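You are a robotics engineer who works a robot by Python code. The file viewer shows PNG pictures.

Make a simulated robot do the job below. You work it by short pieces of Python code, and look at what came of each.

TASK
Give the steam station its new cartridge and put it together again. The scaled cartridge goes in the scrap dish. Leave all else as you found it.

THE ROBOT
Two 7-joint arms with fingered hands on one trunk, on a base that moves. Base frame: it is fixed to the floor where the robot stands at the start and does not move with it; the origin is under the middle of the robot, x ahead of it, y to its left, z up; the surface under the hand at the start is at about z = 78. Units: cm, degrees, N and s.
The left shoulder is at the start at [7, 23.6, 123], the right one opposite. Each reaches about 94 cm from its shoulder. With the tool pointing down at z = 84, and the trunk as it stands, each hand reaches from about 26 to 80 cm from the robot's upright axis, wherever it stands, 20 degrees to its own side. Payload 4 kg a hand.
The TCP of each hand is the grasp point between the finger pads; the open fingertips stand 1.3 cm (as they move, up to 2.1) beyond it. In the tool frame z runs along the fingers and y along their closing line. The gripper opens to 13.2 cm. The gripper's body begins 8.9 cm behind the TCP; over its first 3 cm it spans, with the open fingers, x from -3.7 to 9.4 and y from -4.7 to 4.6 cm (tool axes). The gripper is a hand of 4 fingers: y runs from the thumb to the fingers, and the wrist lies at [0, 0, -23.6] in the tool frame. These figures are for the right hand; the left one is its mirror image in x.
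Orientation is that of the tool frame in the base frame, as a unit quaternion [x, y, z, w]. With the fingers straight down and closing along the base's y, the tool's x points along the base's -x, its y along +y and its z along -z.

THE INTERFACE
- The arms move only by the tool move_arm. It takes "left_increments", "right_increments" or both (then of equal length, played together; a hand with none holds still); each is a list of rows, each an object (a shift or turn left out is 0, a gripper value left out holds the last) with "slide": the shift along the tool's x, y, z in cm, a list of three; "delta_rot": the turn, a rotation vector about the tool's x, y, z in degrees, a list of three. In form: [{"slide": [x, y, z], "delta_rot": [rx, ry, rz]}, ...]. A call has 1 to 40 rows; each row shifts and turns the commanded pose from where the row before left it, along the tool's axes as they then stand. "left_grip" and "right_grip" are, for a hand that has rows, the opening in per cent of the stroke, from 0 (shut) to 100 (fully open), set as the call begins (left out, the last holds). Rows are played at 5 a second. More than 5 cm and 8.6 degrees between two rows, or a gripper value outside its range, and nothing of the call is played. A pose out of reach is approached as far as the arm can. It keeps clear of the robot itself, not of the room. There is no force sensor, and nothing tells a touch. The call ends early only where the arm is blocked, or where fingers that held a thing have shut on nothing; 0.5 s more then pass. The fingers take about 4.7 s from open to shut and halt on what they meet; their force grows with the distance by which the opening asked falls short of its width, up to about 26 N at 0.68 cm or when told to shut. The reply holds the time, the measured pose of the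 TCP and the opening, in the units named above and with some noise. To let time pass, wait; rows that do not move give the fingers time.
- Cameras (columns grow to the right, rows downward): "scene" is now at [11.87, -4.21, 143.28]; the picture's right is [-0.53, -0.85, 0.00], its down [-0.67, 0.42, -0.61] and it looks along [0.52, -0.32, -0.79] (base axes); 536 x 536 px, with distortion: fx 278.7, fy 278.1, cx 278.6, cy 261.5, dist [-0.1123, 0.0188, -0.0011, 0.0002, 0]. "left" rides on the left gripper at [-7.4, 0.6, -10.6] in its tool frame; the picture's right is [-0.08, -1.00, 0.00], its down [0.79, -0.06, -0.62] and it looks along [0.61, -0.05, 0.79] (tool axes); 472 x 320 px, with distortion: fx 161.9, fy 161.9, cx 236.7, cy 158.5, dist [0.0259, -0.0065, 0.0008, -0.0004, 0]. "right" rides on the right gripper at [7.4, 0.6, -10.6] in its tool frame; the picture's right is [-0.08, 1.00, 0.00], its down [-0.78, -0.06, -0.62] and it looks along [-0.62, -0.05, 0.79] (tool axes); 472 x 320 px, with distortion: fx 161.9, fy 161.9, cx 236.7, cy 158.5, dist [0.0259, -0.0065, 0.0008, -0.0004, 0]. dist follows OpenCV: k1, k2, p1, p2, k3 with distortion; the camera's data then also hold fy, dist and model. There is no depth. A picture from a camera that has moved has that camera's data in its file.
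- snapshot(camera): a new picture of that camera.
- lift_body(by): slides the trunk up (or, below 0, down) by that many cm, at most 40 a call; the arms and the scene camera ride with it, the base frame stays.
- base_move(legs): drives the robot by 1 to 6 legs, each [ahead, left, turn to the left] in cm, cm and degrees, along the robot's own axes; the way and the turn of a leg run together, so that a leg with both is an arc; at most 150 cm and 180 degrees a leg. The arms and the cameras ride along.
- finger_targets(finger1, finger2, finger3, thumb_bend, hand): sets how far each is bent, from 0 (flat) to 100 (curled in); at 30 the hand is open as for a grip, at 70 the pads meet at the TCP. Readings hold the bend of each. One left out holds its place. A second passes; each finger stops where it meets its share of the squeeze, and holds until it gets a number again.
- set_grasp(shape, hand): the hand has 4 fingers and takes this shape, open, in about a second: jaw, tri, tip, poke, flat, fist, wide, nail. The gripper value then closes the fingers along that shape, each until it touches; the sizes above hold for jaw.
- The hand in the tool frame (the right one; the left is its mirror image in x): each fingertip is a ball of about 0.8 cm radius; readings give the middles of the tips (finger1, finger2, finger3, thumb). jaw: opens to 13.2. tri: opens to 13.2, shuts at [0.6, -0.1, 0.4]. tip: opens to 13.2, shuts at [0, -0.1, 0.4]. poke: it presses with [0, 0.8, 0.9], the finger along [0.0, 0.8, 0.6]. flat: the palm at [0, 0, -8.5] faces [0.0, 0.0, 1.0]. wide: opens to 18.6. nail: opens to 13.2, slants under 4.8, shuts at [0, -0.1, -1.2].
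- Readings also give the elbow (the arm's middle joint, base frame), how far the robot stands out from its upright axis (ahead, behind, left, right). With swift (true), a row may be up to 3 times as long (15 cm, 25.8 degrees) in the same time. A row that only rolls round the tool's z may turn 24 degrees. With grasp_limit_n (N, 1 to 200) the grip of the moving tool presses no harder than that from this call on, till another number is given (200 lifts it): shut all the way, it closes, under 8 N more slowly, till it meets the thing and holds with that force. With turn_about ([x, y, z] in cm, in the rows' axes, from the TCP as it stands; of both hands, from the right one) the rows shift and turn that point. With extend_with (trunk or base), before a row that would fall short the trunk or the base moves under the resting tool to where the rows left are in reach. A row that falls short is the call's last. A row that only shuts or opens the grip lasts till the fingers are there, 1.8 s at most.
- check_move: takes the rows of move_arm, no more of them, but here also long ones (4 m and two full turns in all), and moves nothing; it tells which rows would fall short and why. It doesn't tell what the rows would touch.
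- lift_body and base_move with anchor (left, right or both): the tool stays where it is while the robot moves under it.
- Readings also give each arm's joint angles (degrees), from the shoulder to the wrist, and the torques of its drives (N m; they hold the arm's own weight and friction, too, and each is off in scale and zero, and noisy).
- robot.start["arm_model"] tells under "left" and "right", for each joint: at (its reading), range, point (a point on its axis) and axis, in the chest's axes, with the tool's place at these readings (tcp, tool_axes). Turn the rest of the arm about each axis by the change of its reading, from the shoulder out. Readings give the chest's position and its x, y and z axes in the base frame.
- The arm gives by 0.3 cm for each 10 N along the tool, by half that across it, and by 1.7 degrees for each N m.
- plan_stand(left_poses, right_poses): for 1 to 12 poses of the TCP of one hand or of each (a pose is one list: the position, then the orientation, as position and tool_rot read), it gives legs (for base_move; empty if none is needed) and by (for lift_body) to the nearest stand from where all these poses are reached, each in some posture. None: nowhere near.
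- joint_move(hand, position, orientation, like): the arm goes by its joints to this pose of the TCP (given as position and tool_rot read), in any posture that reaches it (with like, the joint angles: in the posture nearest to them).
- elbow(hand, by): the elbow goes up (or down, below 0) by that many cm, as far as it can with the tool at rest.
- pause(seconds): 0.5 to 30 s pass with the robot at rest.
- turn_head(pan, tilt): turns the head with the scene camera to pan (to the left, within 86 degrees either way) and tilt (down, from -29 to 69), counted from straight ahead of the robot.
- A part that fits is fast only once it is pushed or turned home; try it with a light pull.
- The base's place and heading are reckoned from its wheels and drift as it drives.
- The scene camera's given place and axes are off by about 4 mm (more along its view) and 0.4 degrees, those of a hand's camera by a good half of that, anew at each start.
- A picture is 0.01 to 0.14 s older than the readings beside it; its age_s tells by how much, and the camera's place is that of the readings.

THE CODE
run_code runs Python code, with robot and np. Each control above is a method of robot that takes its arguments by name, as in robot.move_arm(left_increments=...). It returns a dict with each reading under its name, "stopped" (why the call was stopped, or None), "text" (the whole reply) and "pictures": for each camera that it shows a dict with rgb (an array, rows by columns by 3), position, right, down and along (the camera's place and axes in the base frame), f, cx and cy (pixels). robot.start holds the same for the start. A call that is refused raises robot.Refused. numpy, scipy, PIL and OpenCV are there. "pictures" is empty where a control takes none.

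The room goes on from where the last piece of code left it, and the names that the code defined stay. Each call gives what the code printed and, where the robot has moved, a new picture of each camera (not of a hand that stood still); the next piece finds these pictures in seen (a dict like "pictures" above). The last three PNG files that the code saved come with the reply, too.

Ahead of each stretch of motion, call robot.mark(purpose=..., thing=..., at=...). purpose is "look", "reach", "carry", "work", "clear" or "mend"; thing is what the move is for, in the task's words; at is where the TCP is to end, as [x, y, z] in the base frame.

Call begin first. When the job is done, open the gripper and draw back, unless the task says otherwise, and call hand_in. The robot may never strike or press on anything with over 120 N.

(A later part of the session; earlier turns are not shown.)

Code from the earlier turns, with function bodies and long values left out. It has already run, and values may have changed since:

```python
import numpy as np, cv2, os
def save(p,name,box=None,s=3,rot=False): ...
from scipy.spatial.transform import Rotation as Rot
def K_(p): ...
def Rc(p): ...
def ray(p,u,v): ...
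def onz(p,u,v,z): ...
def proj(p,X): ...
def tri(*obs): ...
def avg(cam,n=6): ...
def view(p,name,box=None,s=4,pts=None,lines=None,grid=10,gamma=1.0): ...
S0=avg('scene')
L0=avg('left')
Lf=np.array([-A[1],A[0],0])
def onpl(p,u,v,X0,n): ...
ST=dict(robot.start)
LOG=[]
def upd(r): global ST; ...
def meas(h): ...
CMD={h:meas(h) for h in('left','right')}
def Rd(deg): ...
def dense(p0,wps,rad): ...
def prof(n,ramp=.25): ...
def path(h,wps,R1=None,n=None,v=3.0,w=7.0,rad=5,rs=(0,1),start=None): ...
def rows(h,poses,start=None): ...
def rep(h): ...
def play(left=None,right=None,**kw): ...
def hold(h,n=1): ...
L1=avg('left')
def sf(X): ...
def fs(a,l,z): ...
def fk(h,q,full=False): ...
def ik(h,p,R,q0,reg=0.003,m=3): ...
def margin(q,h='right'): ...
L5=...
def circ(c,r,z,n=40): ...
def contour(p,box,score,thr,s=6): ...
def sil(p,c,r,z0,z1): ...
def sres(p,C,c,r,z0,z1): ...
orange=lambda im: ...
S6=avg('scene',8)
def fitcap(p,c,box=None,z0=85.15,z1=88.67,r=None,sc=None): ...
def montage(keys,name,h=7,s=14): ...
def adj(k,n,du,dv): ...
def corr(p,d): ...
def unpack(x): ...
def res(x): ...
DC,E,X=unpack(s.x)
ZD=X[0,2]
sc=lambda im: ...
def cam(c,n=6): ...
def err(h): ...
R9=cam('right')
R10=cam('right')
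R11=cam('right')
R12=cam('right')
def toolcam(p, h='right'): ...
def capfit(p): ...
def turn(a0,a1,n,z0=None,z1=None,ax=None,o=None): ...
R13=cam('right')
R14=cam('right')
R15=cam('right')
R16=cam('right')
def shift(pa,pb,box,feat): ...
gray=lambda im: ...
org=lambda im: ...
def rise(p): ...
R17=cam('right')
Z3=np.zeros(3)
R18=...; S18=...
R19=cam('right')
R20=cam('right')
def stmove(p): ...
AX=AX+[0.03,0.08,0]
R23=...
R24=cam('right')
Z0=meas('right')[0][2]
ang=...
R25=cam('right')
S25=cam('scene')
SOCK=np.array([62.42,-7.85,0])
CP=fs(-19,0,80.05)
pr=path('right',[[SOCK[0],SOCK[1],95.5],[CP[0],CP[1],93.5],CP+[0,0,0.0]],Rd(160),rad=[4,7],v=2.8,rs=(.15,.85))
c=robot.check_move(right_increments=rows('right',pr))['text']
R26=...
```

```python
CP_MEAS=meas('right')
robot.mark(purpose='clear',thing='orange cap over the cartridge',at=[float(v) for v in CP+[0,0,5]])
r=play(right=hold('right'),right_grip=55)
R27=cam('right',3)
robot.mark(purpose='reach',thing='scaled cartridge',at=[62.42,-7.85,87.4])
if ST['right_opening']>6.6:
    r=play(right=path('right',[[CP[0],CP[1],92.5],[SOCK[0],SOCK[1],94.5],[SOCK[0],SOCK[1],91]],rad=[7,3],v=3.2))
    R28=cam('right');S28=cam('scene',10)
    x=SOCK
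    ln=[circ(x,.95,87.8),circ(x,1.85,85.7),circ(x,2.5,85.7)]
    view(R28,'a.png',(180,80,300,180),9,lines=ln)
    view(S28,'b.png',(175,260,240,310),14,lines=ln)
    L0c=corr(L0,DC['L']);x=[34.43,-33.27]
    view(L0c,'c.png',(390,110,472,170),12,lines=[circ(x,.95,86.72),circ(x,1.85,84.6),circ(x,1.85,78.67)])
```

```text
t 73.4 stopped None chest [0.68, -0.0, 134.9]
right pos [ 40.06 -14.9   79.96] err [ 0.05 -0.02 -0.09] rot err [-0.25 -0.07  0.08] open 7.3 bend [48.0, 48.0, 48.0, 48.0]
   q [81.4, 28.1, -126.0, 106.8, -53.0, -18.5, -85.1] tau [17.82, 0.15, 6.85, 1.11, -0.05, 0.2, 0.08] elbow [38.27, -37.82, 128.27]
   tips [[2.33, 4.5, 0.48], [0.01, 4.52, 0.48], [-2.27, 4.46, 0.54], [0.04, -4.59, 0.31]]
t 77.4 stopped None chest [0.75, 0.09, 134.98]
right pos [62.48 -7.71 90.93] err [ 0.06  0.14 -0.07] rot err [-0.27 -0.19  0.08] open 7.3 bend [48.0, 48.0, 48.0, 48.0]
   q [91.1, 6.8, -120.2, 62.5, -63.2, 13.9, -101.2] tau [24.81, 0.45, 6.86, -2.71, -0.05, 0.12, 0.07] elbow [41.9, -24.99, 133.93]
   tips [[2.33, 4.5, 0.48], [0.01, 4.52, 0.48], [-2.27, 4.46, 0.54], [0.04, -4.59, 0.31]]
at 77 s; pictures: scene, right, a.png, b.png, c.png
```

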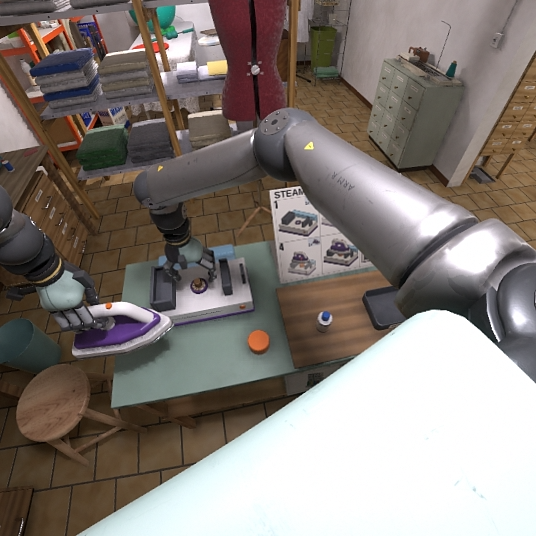

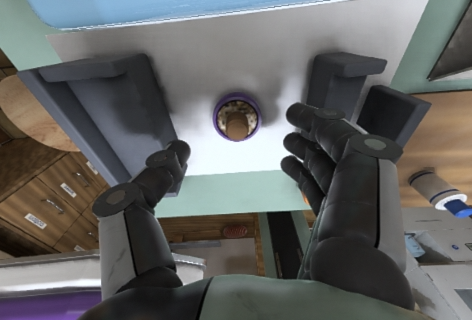

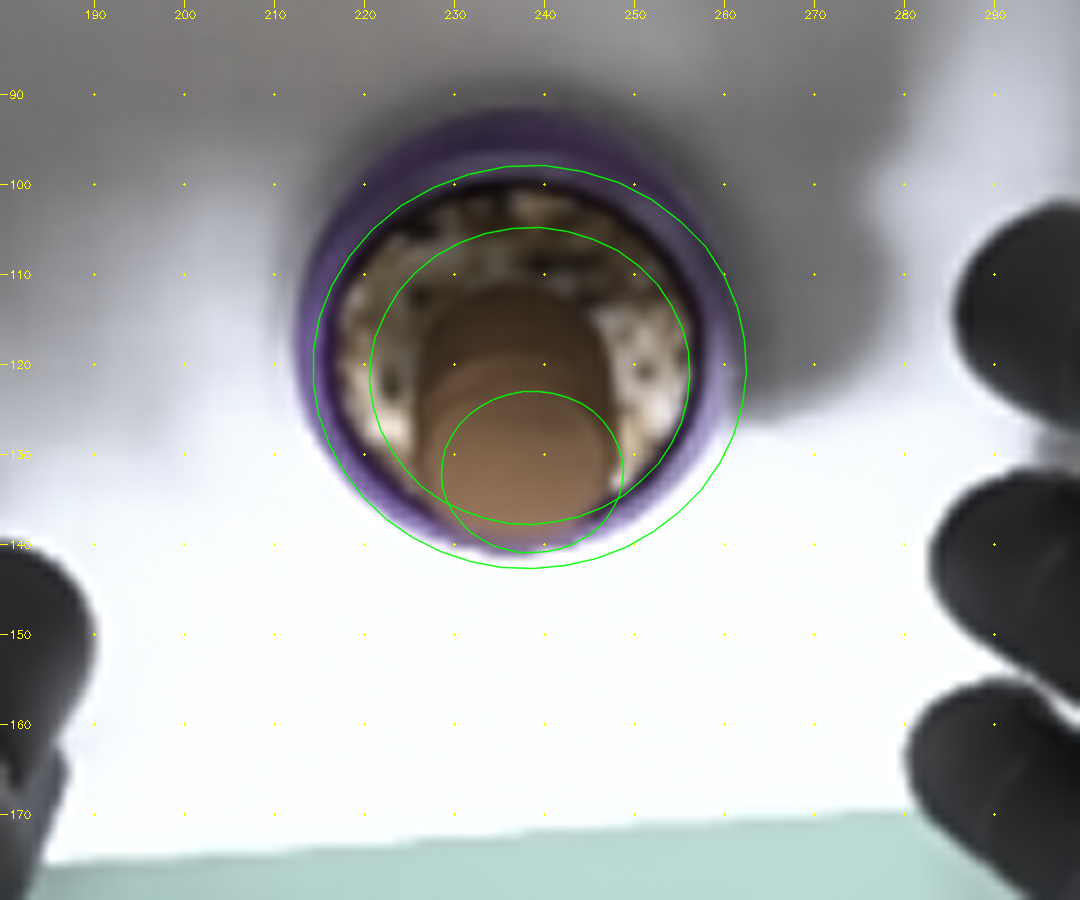

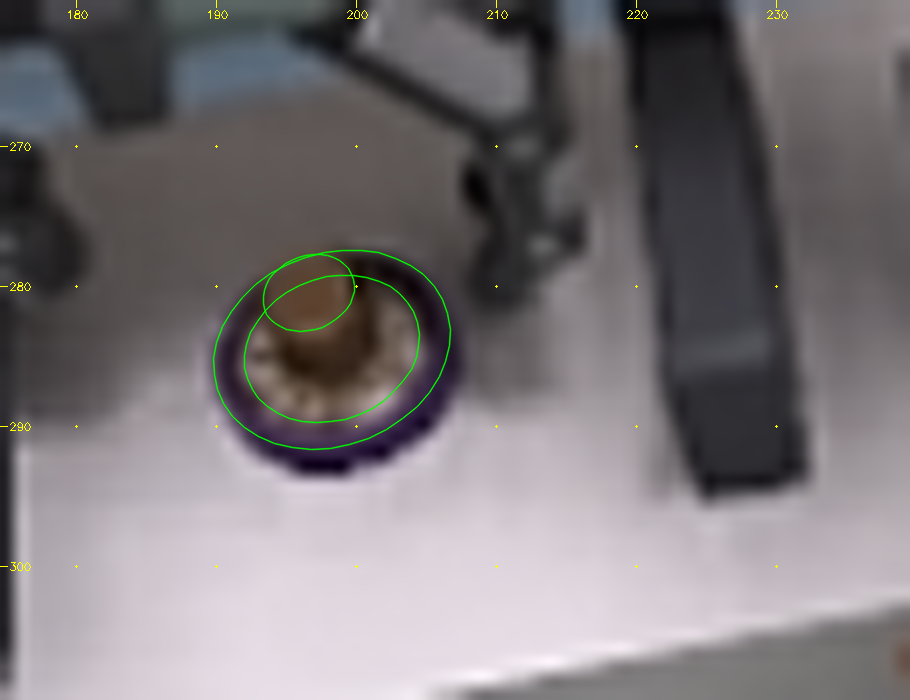

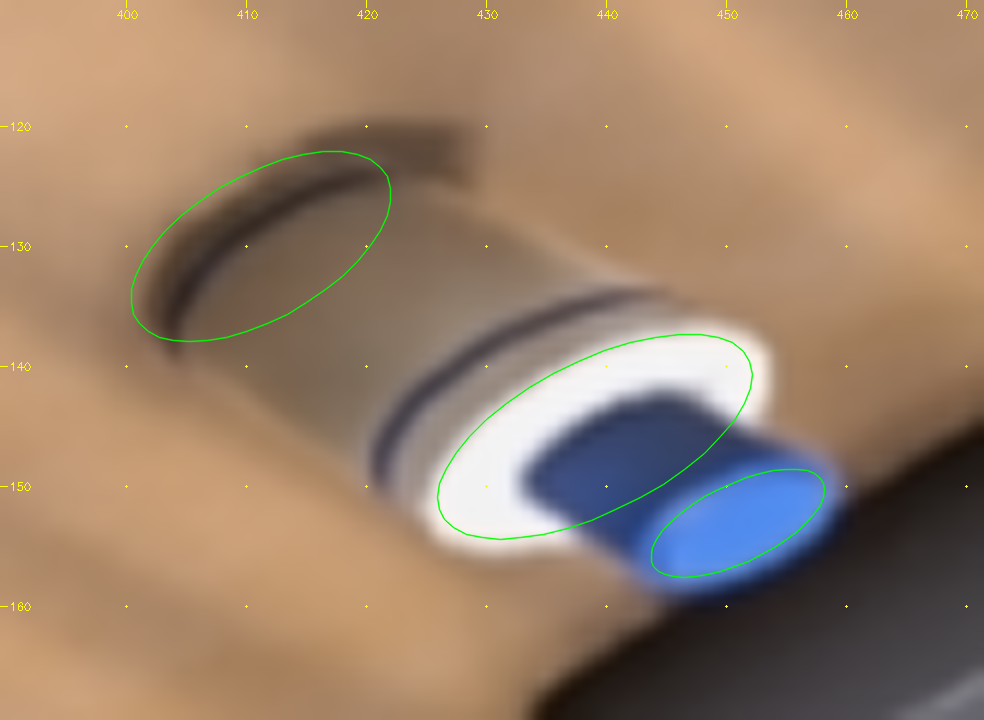

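```python
# hand camera fixed in the tool frame (mean over many pictures)
pairs=[(R28,LOG[-1])]
def tc_of(p,st):
    P=np.array(st['right_position']);R=Rot.from_quat(st['right_tool_rot']).inv()
    return dict(position=R.apply(p['position']-P),right=R.apply(p['right']),down=R.apply(p['down']),along=R.apply(p['along']))
TT=tc_of(R28,ST);print(TT)
def lev(p,heading=160,pos=(0,0,0)):
    q=dict(p);R=Rd(heading)
    for k,v in TT.items(): q[k]=R.apply(v)
    q['position']=q['position']+pos;return q
q=lev(R28,160,meas('right')[0])
print('knob top',onz(q,236.7,130.2,87.55),'collar',onz(q,236.7,118.7,85.55),tri((q,236.7,130.2),(S28,196.9,281.1)))
for uv in[(212.3,118.5),(216,118.5),(217.5,118.5),(256,118.5),(257.8,118.5),(261,118.5),(236.7,96),(236.7,99.3),(236.7,141.6)]: print(uv,Rd(160).inv().apply(onz(q,*uv,85.55)-meas('right')[0]))
print(Rd(160).inv().apply(onz(q,236.7,91.5,ZD)-meas('right')[0]))
GK=CMD['right'][0].copy();GK[2]=87.2
r=play(right=path('right',[GK],n=6),right_grip=27)
R29=cam('right');S29=cam('scene')
q=lev(R29,160,meas('right')[0]);x=meas('right')[0]
view(q,'a.png',(170,85,310,200),8,lines=[circ(x,1.1,87.55),circ(x,2.5,85.55)],pts=Rd(160).apply(ST['right_fingertips'])+x)
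```

```text
{'position': array([  7.53,   0.54, -10.33]), 'right': array([-0.08,  1.  , -0.  ]), 'down': array([-0.78, -0.06, -0.62]), 'along': array([-0.62, -0.05,  0.78])}
knob top [62.56 -7.7  87.55] collar [62.78 -7.81 85.55] (array([62.47, -7.77, 87.4 ]), [0.1, 0.1])
(212.3, 118.5) [ 0.54 -2.52  5.38]
(216, 118.5) [ 0.51 -2.14  5.38]
(217.5, 118.5) [ 0.5  -1.99  5.38]
(256, 118.5) [0.18 1.98 5.38]
(257.8, 118.5) [0.16 2.17 5.38]
(261, 118.5) [0.14 2.5  5.38]
(236.7, 96) [2.6  0.17 5.38]
(236.7, 99.3) [2.3  0.15 5.38]
(236.7, 141.6) [-2.47 -0.23  5.38]
[2.78 0.19 6.18]
t 79.1 stopped None chest [0.72, 0.1, 134.99]
right pos [62.51 -7.84 87.27] err [0.09 0.01 0.07] rot err [-0.27 -0.19  0.08] open 3.43 bend [60.0, 61.0, 60.0, 60.0]
   q [87.0, 5.0, -122.0, 57.8, -60.4, 13.5, -102.7] tau [24.06, -0.18, 5.74, -2.88, -0.14, 0.2, 0.11] elbow [41.58, -23.83, 131.63]
   tips [[2.27, 2.39, 0.5], [0.03, 2.27, 0.45], [-2.24, 2.41, 0.49], [-0.01, -2.43, 0.19]]
at 79 s; pictures: scene, right, a.png
```

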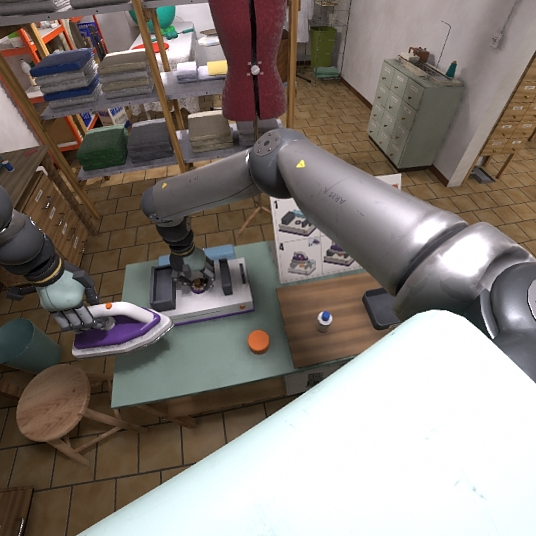

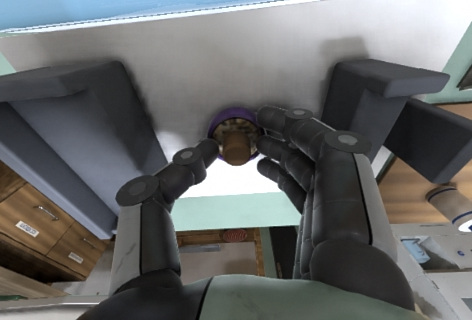

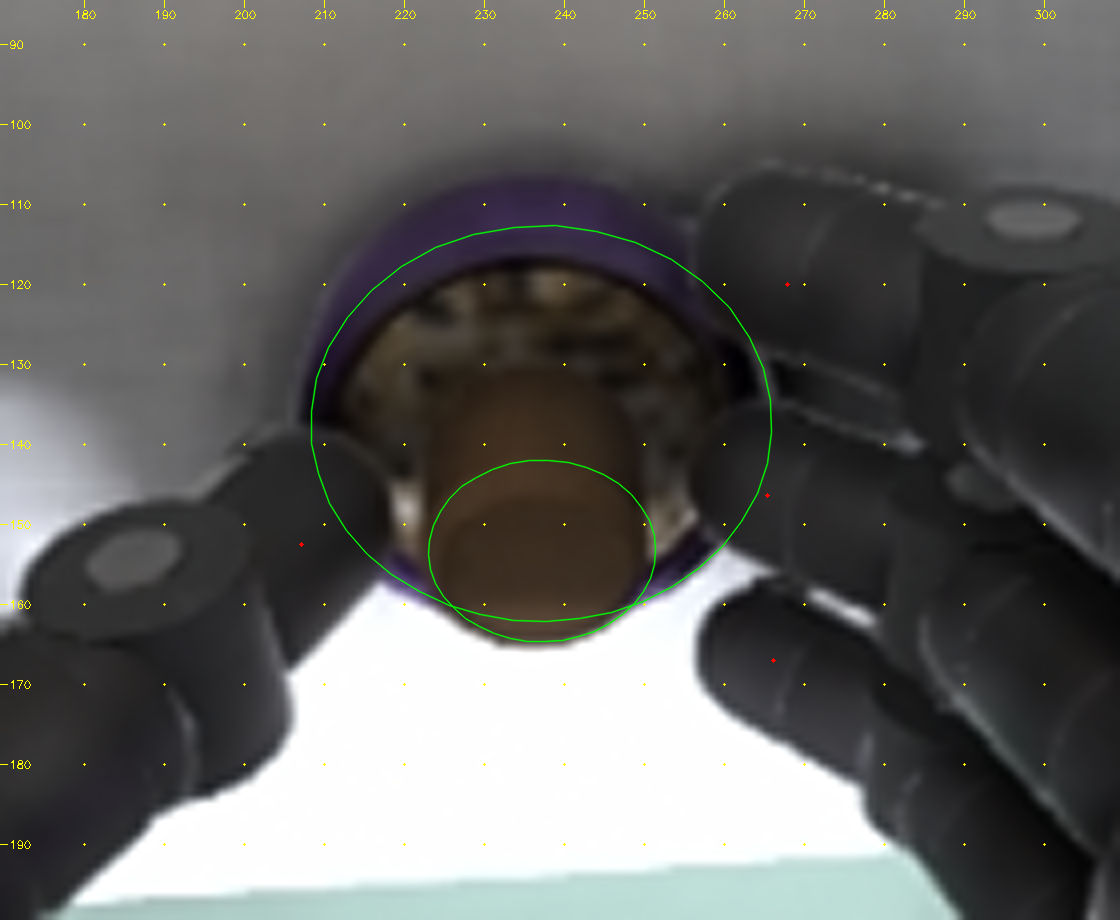

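```python
GK[2]=86.95
r=play(right=[(GK.copy(),Rd(160))]*2,right_grip=0)
R30=cam('right');OLD_MEAS=meas('right')
robot.mark(purpose='work',thing='scaled cartridge',at=[float(v) for v in GK+[0,0,8]])
r=play(right=path('right',[GK+[0,0,1.0]],n=3))
R31=cam('right');S31=cam('scene')
view(R30,'a.png',(170,85,310,200),6,gamma=.7)
view(R31,'b.png',(170,85,310,200),6,gamma=.7)
view(S31,'c.png',(175,260,240,310),12,gamma=.7)
```

```text
t 80.0 stopped None chest [0.66, 0.2, 134.94]
right pos [62.29 -7.84 87.21] err [-0.13  0.01  0.26] rot err [-0.27 -0.19  0.08] open 2.22 bend [65.0, 63.0, 65.0, 62.0]
   q [86.9, 5.0, -122.0, 57.9, -60.4, 13.4, -102.7] tau [21.64, 0.16, 5.64, -2.3, 0.6, -0.01, 0.15] elbow [41.58, -23.83, 131.63]
   tips [[2.35, 1.72, 0.47], [0.05, 2.0, 0.49], [-2.27, 1.67, 0.49], [-0.06, -2.27, 0.42]]
t 81.1 stopped None chest [0.79, 0.12, 134.98]
right pos [62.42 -7.85 87.95] err [0. 0. 0.] rot err [-0.13 -0.09  0.08] open 1.95 bend [68.0, 63.0, 68.0, 64.0]
   q [87.9, 5.5, -121.5, 59.1, -61.0, 13.4, -102.3] tau [24.9, -0.01, 6.05, -3.29, -0.15, 0.25, 0.08] elbow [41.9, -23.84, 132.02]
   tips [[2.28, 1.32, 0.45], [0.02, 1.93, 0.46], [-2.32, 1.23, 0.42], [0.07, -1.73, 0.21]]
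at 81 s; pictures: scene, right, a.png, b.png, c.png
```

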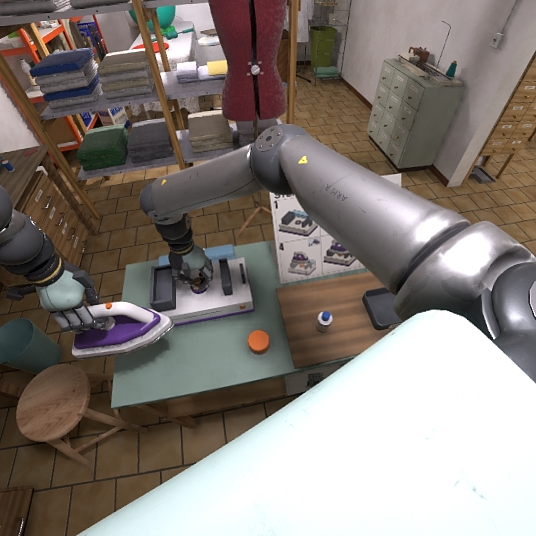

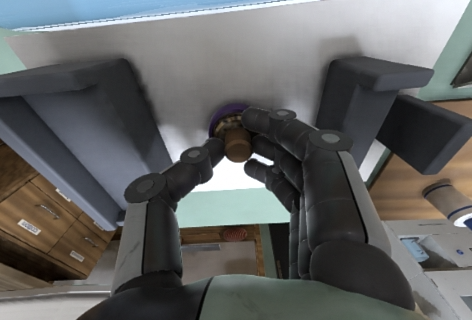

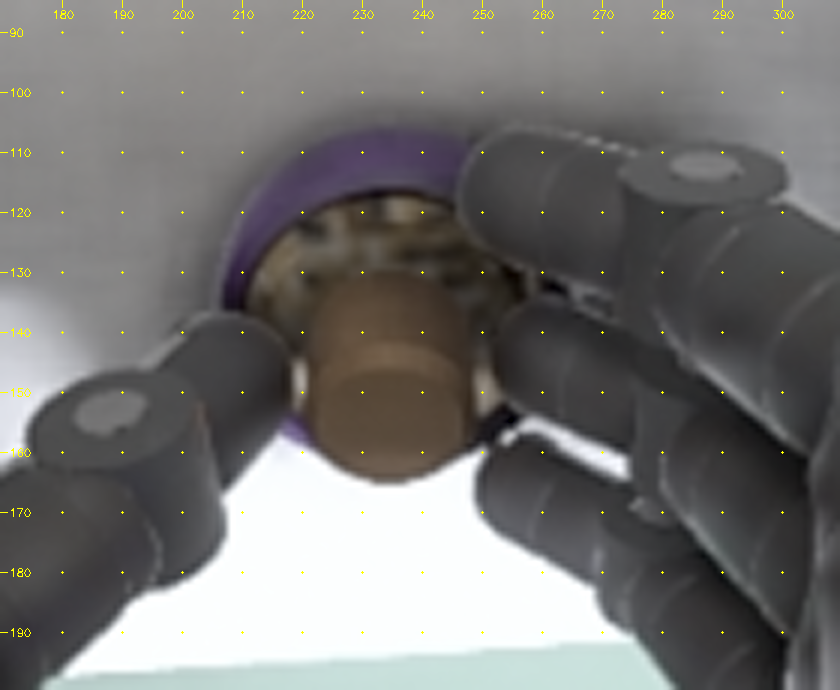

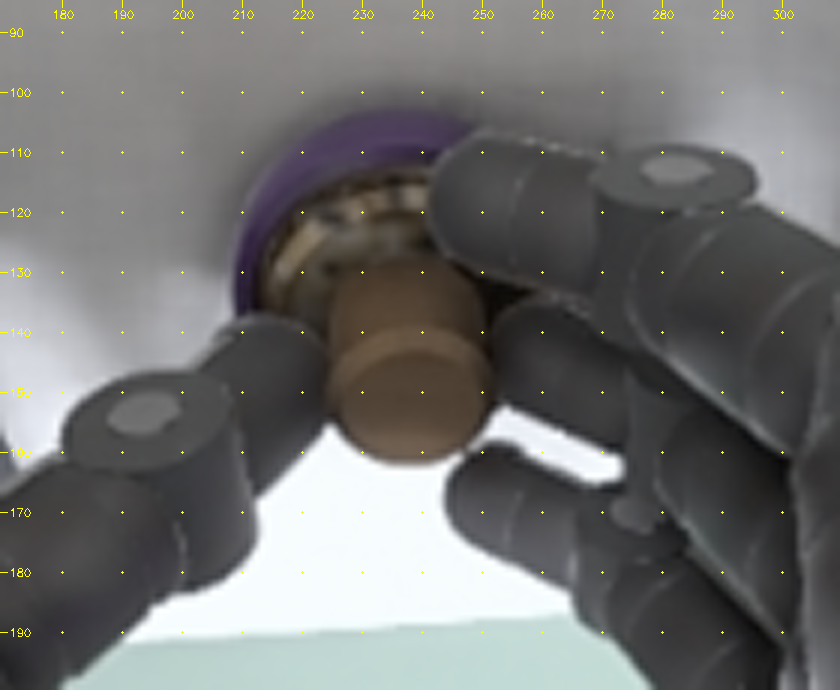

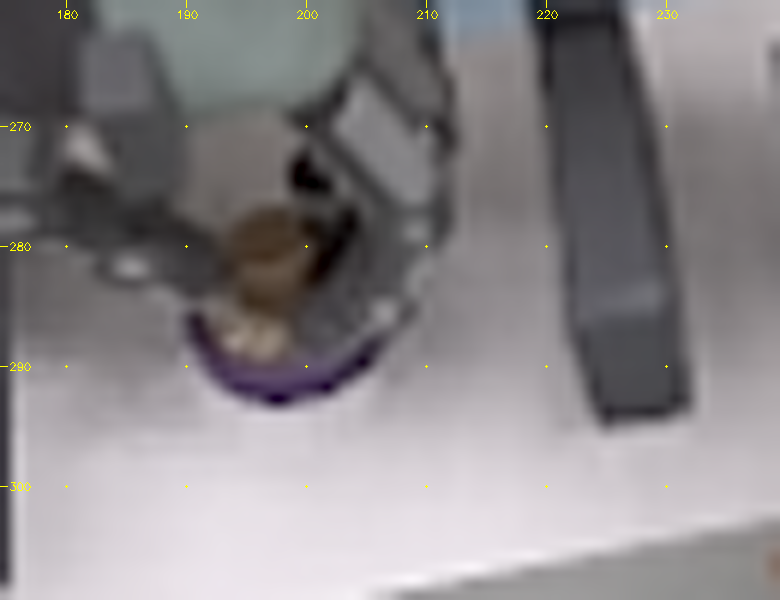

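```python
c=robot.check_move(right_increments=[{'slide':[0,0,-0.01]}]);print(c.keys());print(c['text'])
print({k:v for k,v in c.items() if k.startswith('right')})
s=robot.snapshot(camera='right');print(s.keys())
R32=cam('right')
# better tool-frame camera: nominal mount plus the fitted correction
al=[tc_of(p,st) for p,st in[(R28,[l for l in LOG if abs(l['clock']-77.4)<.05][0]),(R29,LOG[-3]),(R30,LOG[-2]),(R31,LOG[-1])]+[(p,[l for l in LOG if abs(l['clock']-t)<.05][0]) for p,t in[(R9,27.0),(R10,29.3),(R11,30.6),(R12,31.3),(R13,32.4),(R14,34.2),(R15,35.9),(R16,37.7),(R17,39.0),(R18,44.8),(R19,47.0),(R20,48.8),(R23,59.4),(R24,61.6),(R25,67.2),(R26,71.4)]]]
print(np.array([a['position'] for a in al]).T)
TT={k:np.mean([a[k] for a in al],0) for k in TT};print(TT)
q=lev(R29,160);view(q,'a.png',(170,85,310,200),7,gamma=.6,lines=[circ(Z3,1.1,87.85-87.27),circ(Z3,2.47,85.85-87.27),circ(Z3,2.47,84.8-87.27)],pts=Rd(160).apply(LOG[-3]['right_fingertips']))
q=lev(R32,160);view(q,'b.png',(170,85,310,200),7,gamma=.6,lines=[circ(Z3,1.1,.25)],pts=Rd(160).apply(ST['right_fingertips']))
q=lev(R25,160);view(q,'c.png',(170,85,310,200),7,gamma=.6,lines=[circ(Z3,2.97,-2.22),circ(Z3,2.97,1.2)],pts=Rd(160).apply([l for l in LOG if abs(l['clock']-67.2)<.05][0]['right_fingertips']))
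```

```text
dict_keys(['stopped', 'text', 'every row is in reach', 'right fingertips at the last pose, as now bent (base frame)', 'pictures'])
every row is in reach
right fingertips at the last pose, as now bent (base frame): [[64.1, -9.9, 87.6], [61.7, -9.6, 87.5], [59.8, -8.2, 87.6], [62.9, -6.2, 87.8]]
{'right fingertips at the last pose, as now bent (base frame)': [[64.1, -9.9, 87.6], [61.7, -9.6, 87.5], [59.8, -8.2, 87.6], [62.9, -6.2, 87.8]]}
dict_keys(['stopped', 'text', 'taken', 'pictures'])
[[  7.53   7.26   7.47   7.27   7.13   7.12   7.     7.36   7.25   7.41
    7.18   7.45   7.41   7.35   7.38   7.25   7.5    7.47   7.36   7.24]
 [  0.54   0.61   0.45   0.43   0.58   0.44   0.52   0.47   0.46   0.51
    0.49   0.65   0.45   0.64   0.75   0.73   0.53   0.53   0.52   0.59]
 [-10.33 -10.33 -10.2  -10.35 -10.32 -10.4  -10.38 -10.32 -10.26 -10.42
  -10.21 -10.31 -10.2  -10.38 -10.17 -10.38 -10.16 -10.17 -10.22 -10.52]]
{'position': array([  7.32,   0.55, -10.3 ]), 'right': array([-0.08,  1.  , -0.  ]), 'down': array([-0.78, -0.06, -0.62]), 'along': array([-0.62, -0.05,  0.78])}
at 81 s; pictures: scene, a.png, b.png, c.png
```

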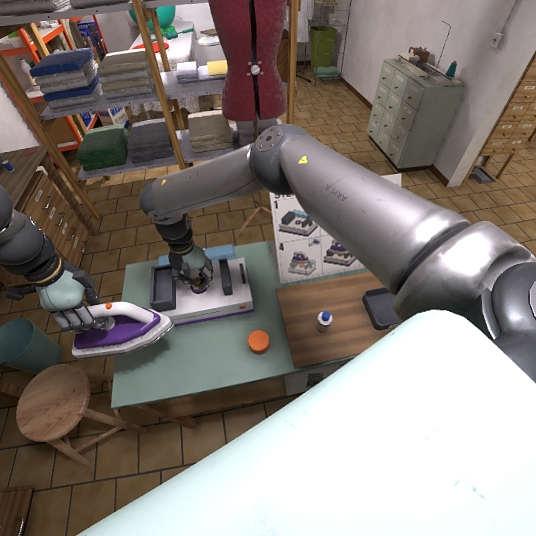

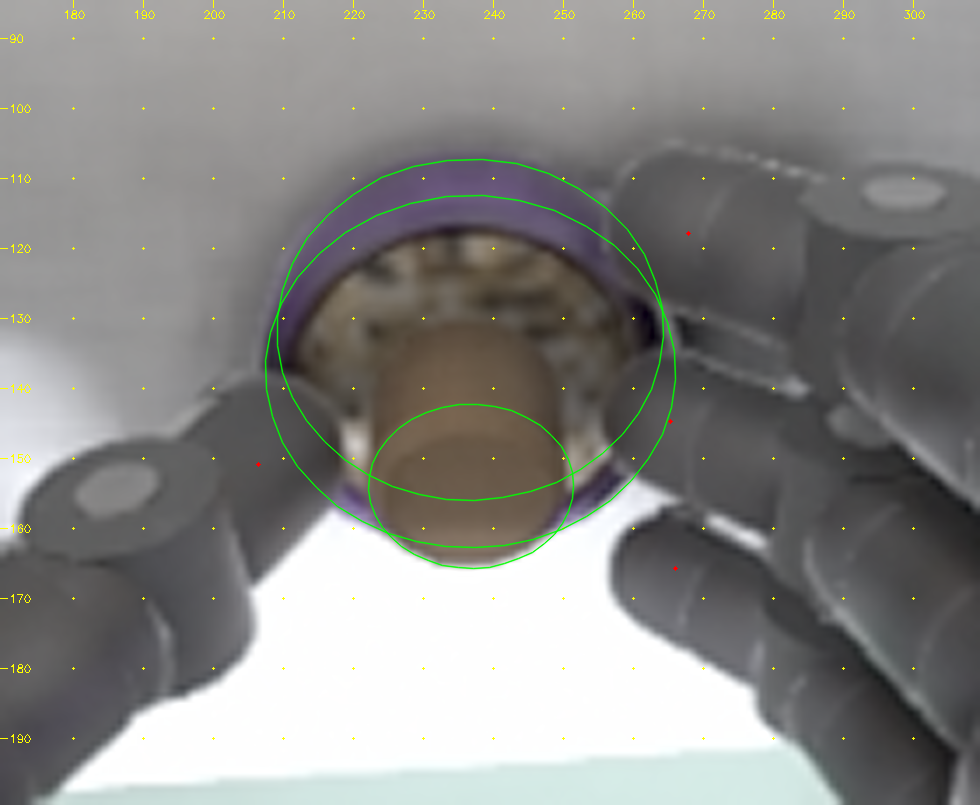

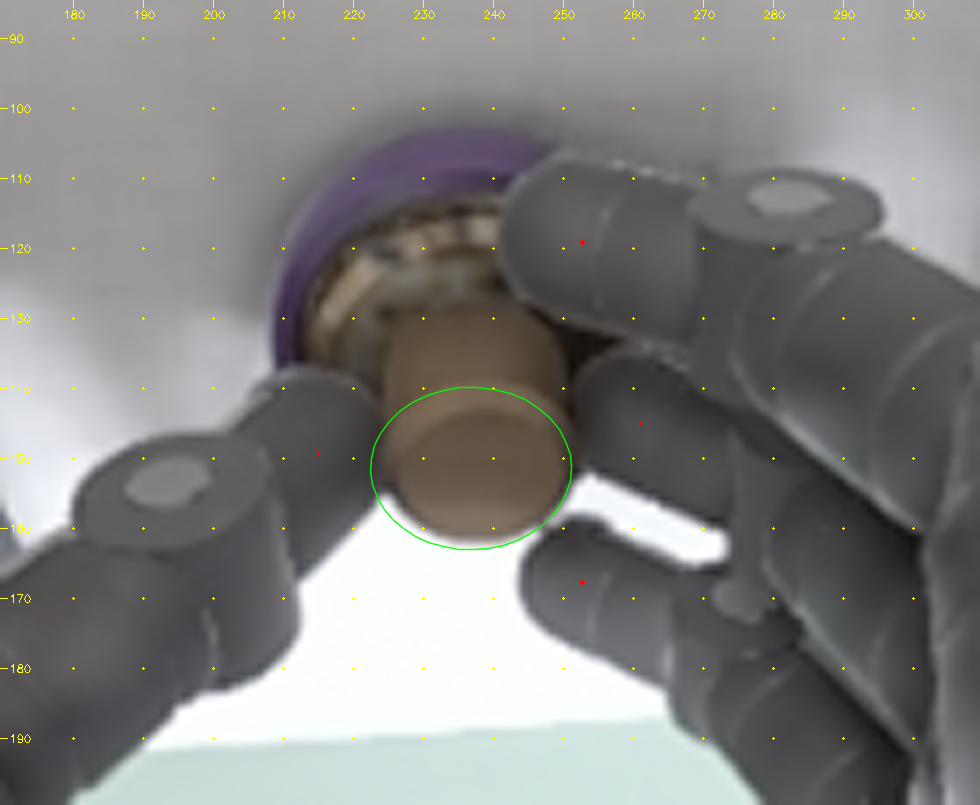

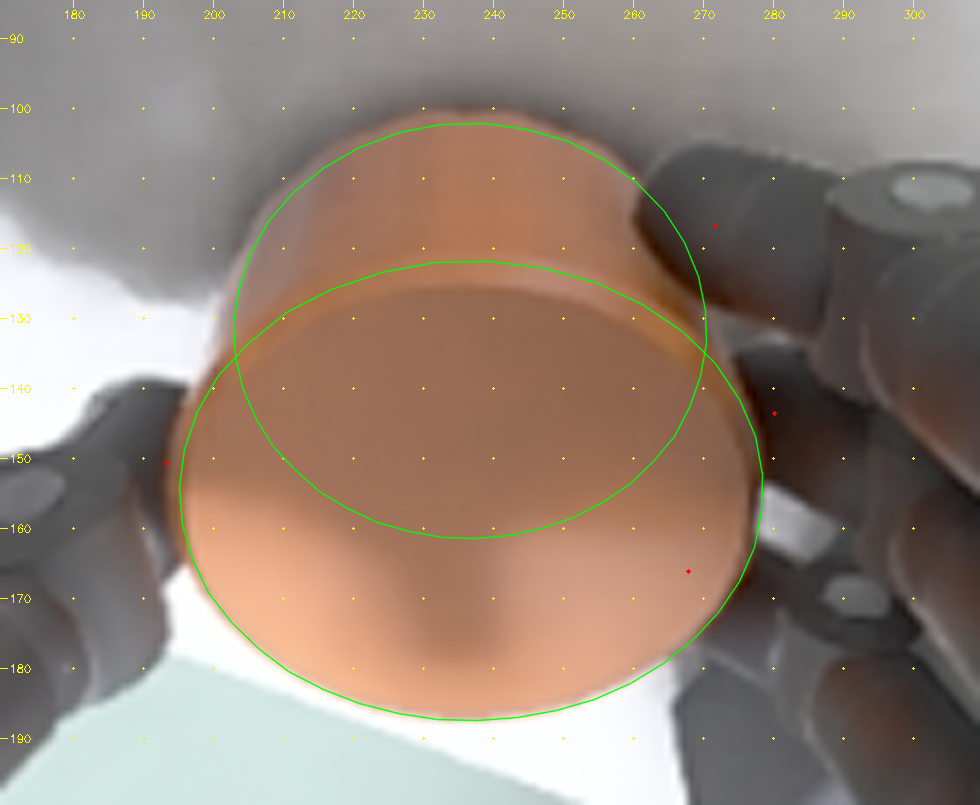

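```python
r=play(right=hold('right')+path('right',[[GK[0],GK[1],92.0]],n=6),right_grip=0)
R33=cam('right');S33=cam('scene')
q=lev(R33,160);view(q,'a.png',(170,85,310,200),7,gamma=.6,lines=[circ(Z3,1.1,.25)],pts=Rd(160).apply(ST['right_fingertips']))
view(S33,'b.png',(175,250,240,305),14,gamma=.7)
S6c=corr(S6,DC['S']);S0c=corr(S0,DC['S'])
view(corr(L1,DC['L']),'c.png',(155,180,215,250),12)
```

```text
t 83.0 stopped None chest [0.79, 0.1, 134.98]
right pos [62.5  -7.93 92.11] err [ 0.08 -0.08  0.11] rot err [-0.15 -0.21  0.08] open 0.92 bend [74.0, 61.0, 74.0, 67.0]
   q [92.2, 7.6, -119.6, 63.7, -64.1, 14.1, -101.2] tau [25.11, 0.66, 7.07, -3.09, 0.05, 0.22, 0.09] elbow [41.74, -25.29, 134.51]
   tips [[2.3, 0.08, 0.1], [0.01, 2.23, 0.68], [-2.34, 0.03, 0.09], [0.01, -1.2, 0.19]]
at 83 s; pictures: scene, right, a.png, b.png, c.png
```

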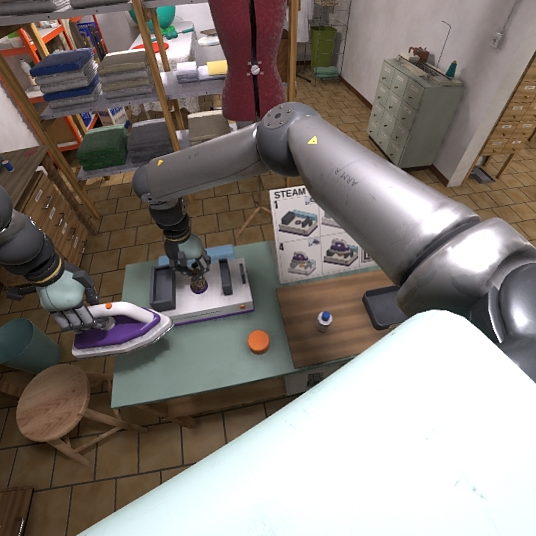

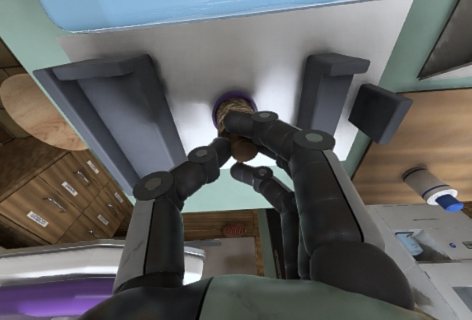

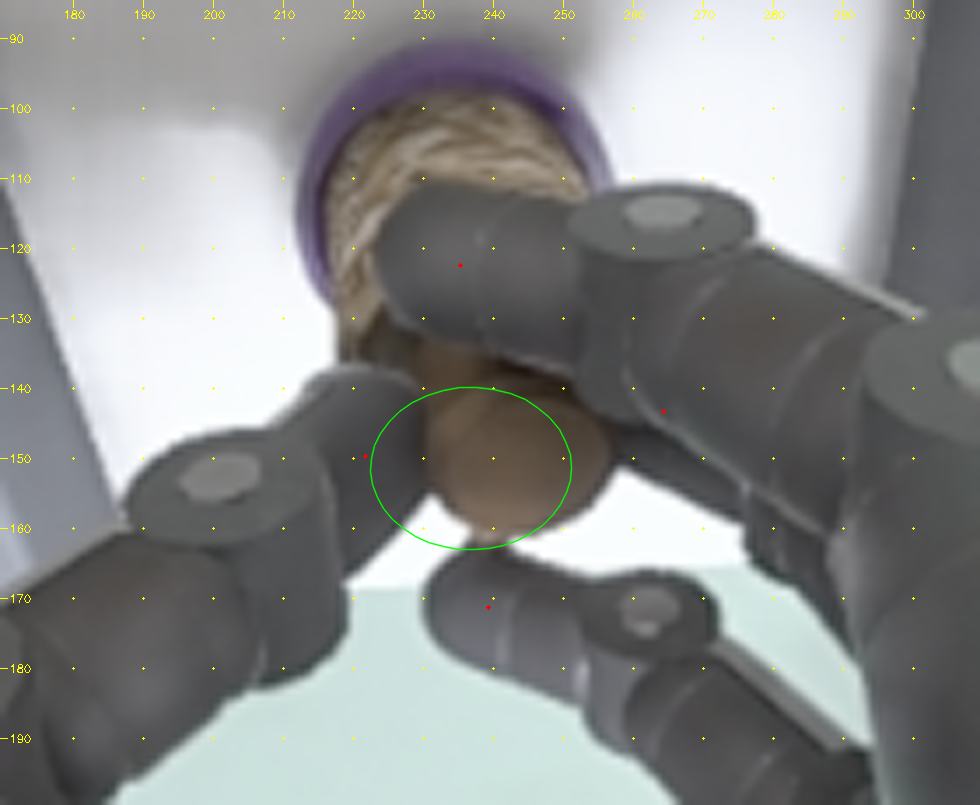

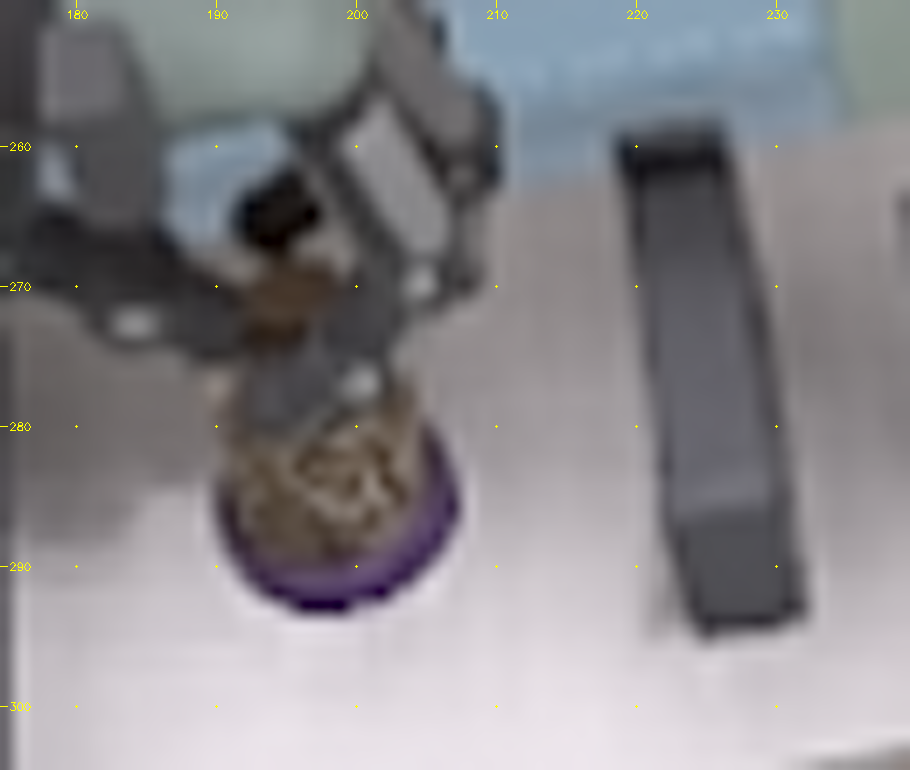

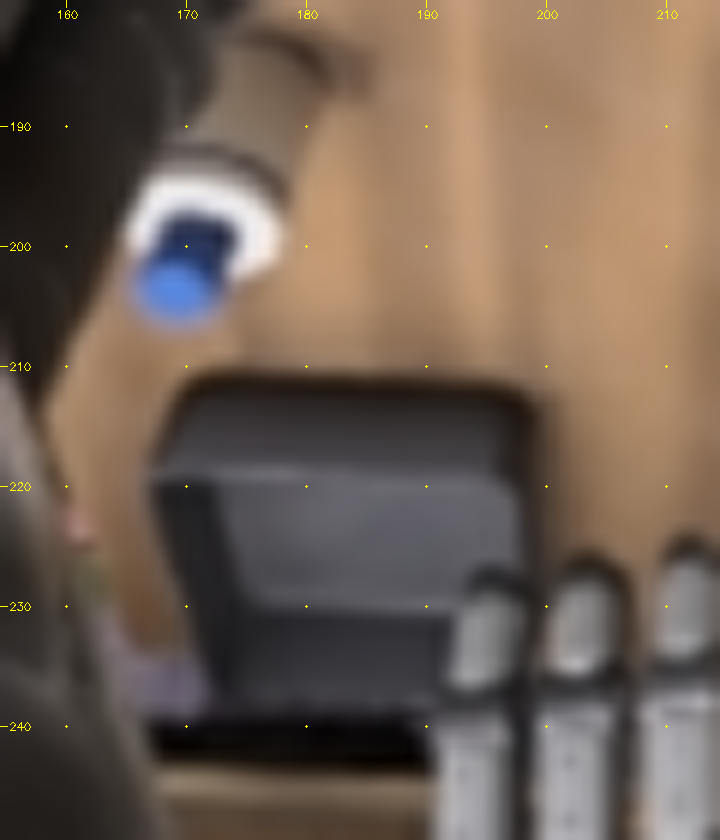

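```python
L1c=corr(L1,DC['L']);L5c=corr(L5,DC['L'])
print(tri((S0c,391,304),(L1c,167,219)),tri((S0c,374.5,267.5),(L1c,197.8,219.7)),tri((S0c,440,293),(L1c,171.8,239)))
cs=np.array([onz(S0c,*uv,82.3) for uv in [(374,267),(419,259),(440,293),(392,305)]]);print(cs,cs.mean(0),[sf(c) for c in cs])
print('floor',tri((S0c,415.5,267.5),(L1c,196.5,230.7)),tri((S0c,433,295),(L1c,175,230)))
DISH=cs.mean(0);DISH[2]=87.4
up=np.array([GK[0],GK[1],0])+0.35*Lf
pr=path('right',[up+[0,0,100.5],[DISH[0],DISH[1],98.5],DISH],Rd(125),rad=[4,6],v=3.4,rs=(.12,.85))
c=robot.check_move(right_increments=rows('right',pr))['text'];print(len(pr),c)
for p,R in pr: print(sf(p))
```

```text
(array([ 25.07, -45.32,  83.14]), [0.15, 0.15]) (array([ 35.57, -49.79,  82.7 ]), [0.03, 0.03]) (array([ 20.15, -58.13,  83.88]), [0.29, 0.29])
[[ 35.94 -50.13  82.3 ]
 [ 30.99 -63.22  82.3 ]
 [ 20.22 -59.2   82.3 ]
 [ 24.83 -45.73  82.3 ]] [ 28.   -54.57  82.3 ] [array([-10.77, -34.52,  82.3 ]), array([-10.95, -48.51,  82.3 ]), array([-22.44, -48.42,  82.3 ]), array([-22.71, -34.18,  82.3 ])]
floor (array([ 29.76, -61.  ,  80.77]), [0.32, 0.32]) (array([ 20.95, -58.02,  80.74]), [0.35, 0.35])
29 every row is in reach
right fingertips at the last pose, as now bent (base frame): [[29.1, -56.5, 87.4], [26.1, -55.8, 86.8], [26.6, -52.7, 87.4], [28.9, -53.9, 87.3]]
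[-0.35 14.29 92.48]
[-0.35 14.33 93.41]
[-0.35 14.39 94.79]
[-0.35 14.46 96.61]
[-0.49 14.07 98.82]
[ -1.12  11.99 100.28]
[ -2.     8.96 100.3 ]
[ -2.91   5.85 100.19]
[ -3.82   2.73 100.08]
[-4.73 -0.38 99.96]
[-5.64 -3.49 99.85]
[-6.55 -6.6  99.74]
[-7.46 -9.71 99.63]
[ -8.36 -12.82  99.52]
[ -9.27 -15.93  99.41]
[-10.18 -19.04  99.3 ]
[-11.09 -22.15  99.19]
[-12.   -25.27  99.08]
[-12.91 -28.38  98.97]
[-13.82 -31.49  98.85]
[-14.73 -34.6   98.74]
[-15.63 -37.68  98.4 ]
[-16.37 -40.22  96.74]
[-16.67 -41.25  94.28]
[-16.71 -41.4   92.02]
[-16.71 -41.4   90.19]
[-16.71 -41.4   88.81]
[-16.71 -41.4   87.88]
[-16.71 -41.4   87.4 ]
at 83 s; pictures: scene
```

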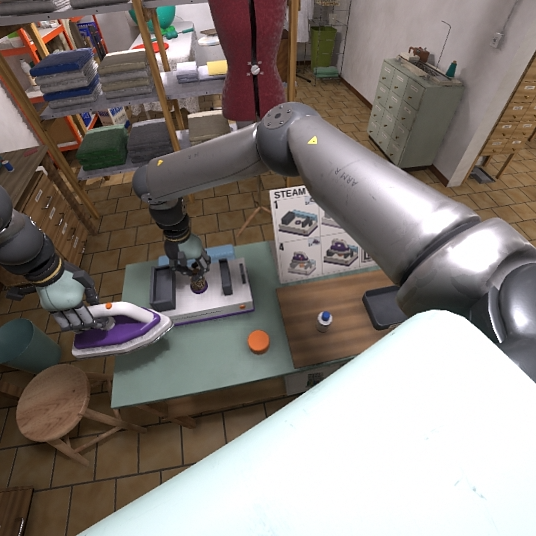

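```python
DISH=np.array([28.0,-53.8,88.8])
robot.mark(purpose='carry',thing='scaled cartridge',at=[28.0,-53.8,87.0])
pr=path('right',[up+[0,0,100.5],[DISH[0],DISH[1],98.5],DISH],Rd(125),rad=[4,6],v=3.4,rs=(.12,.85))
r=play(right=pr)
R34=cam('right');S34=cam('scene');L34=cam('left')
view(R34,'a.png',(90,20,400,260),4,gamma=.6,grid=20)
view(S34,'b.png',(300,260,430,350),9,gamma=.7)
view(S34,'c.png',(175,260,240,310),14,gamma=.7)
```

```text
t 89.7 stopped None chest [0.54, -0.19, 134.97]
right pos [ 27.95 -53.73  88.96] err [-0.05  0.07  0.16] rot err [-0.   -0.    0.08] open 0.2 bend [76.0, 61.0, 76.0, 69.0]
   q [76.1, 100.1, -107.6, 113.0, -59.8, -9.6, -115.0] tau [4.6, 4.82, 7.86, 0.33, -0.1, 0.13, 0.11] elbow [3.76, -57.97, 134.82]
   tips [[2.3, -0.64, -0.02], [0.01, 2.23, 0.68], [-2.36, -0.65, 0.0], [0.06, -1.17, 0.36]]
at 90 s; pictures: scene, right, a.png, b.png, c.png
```

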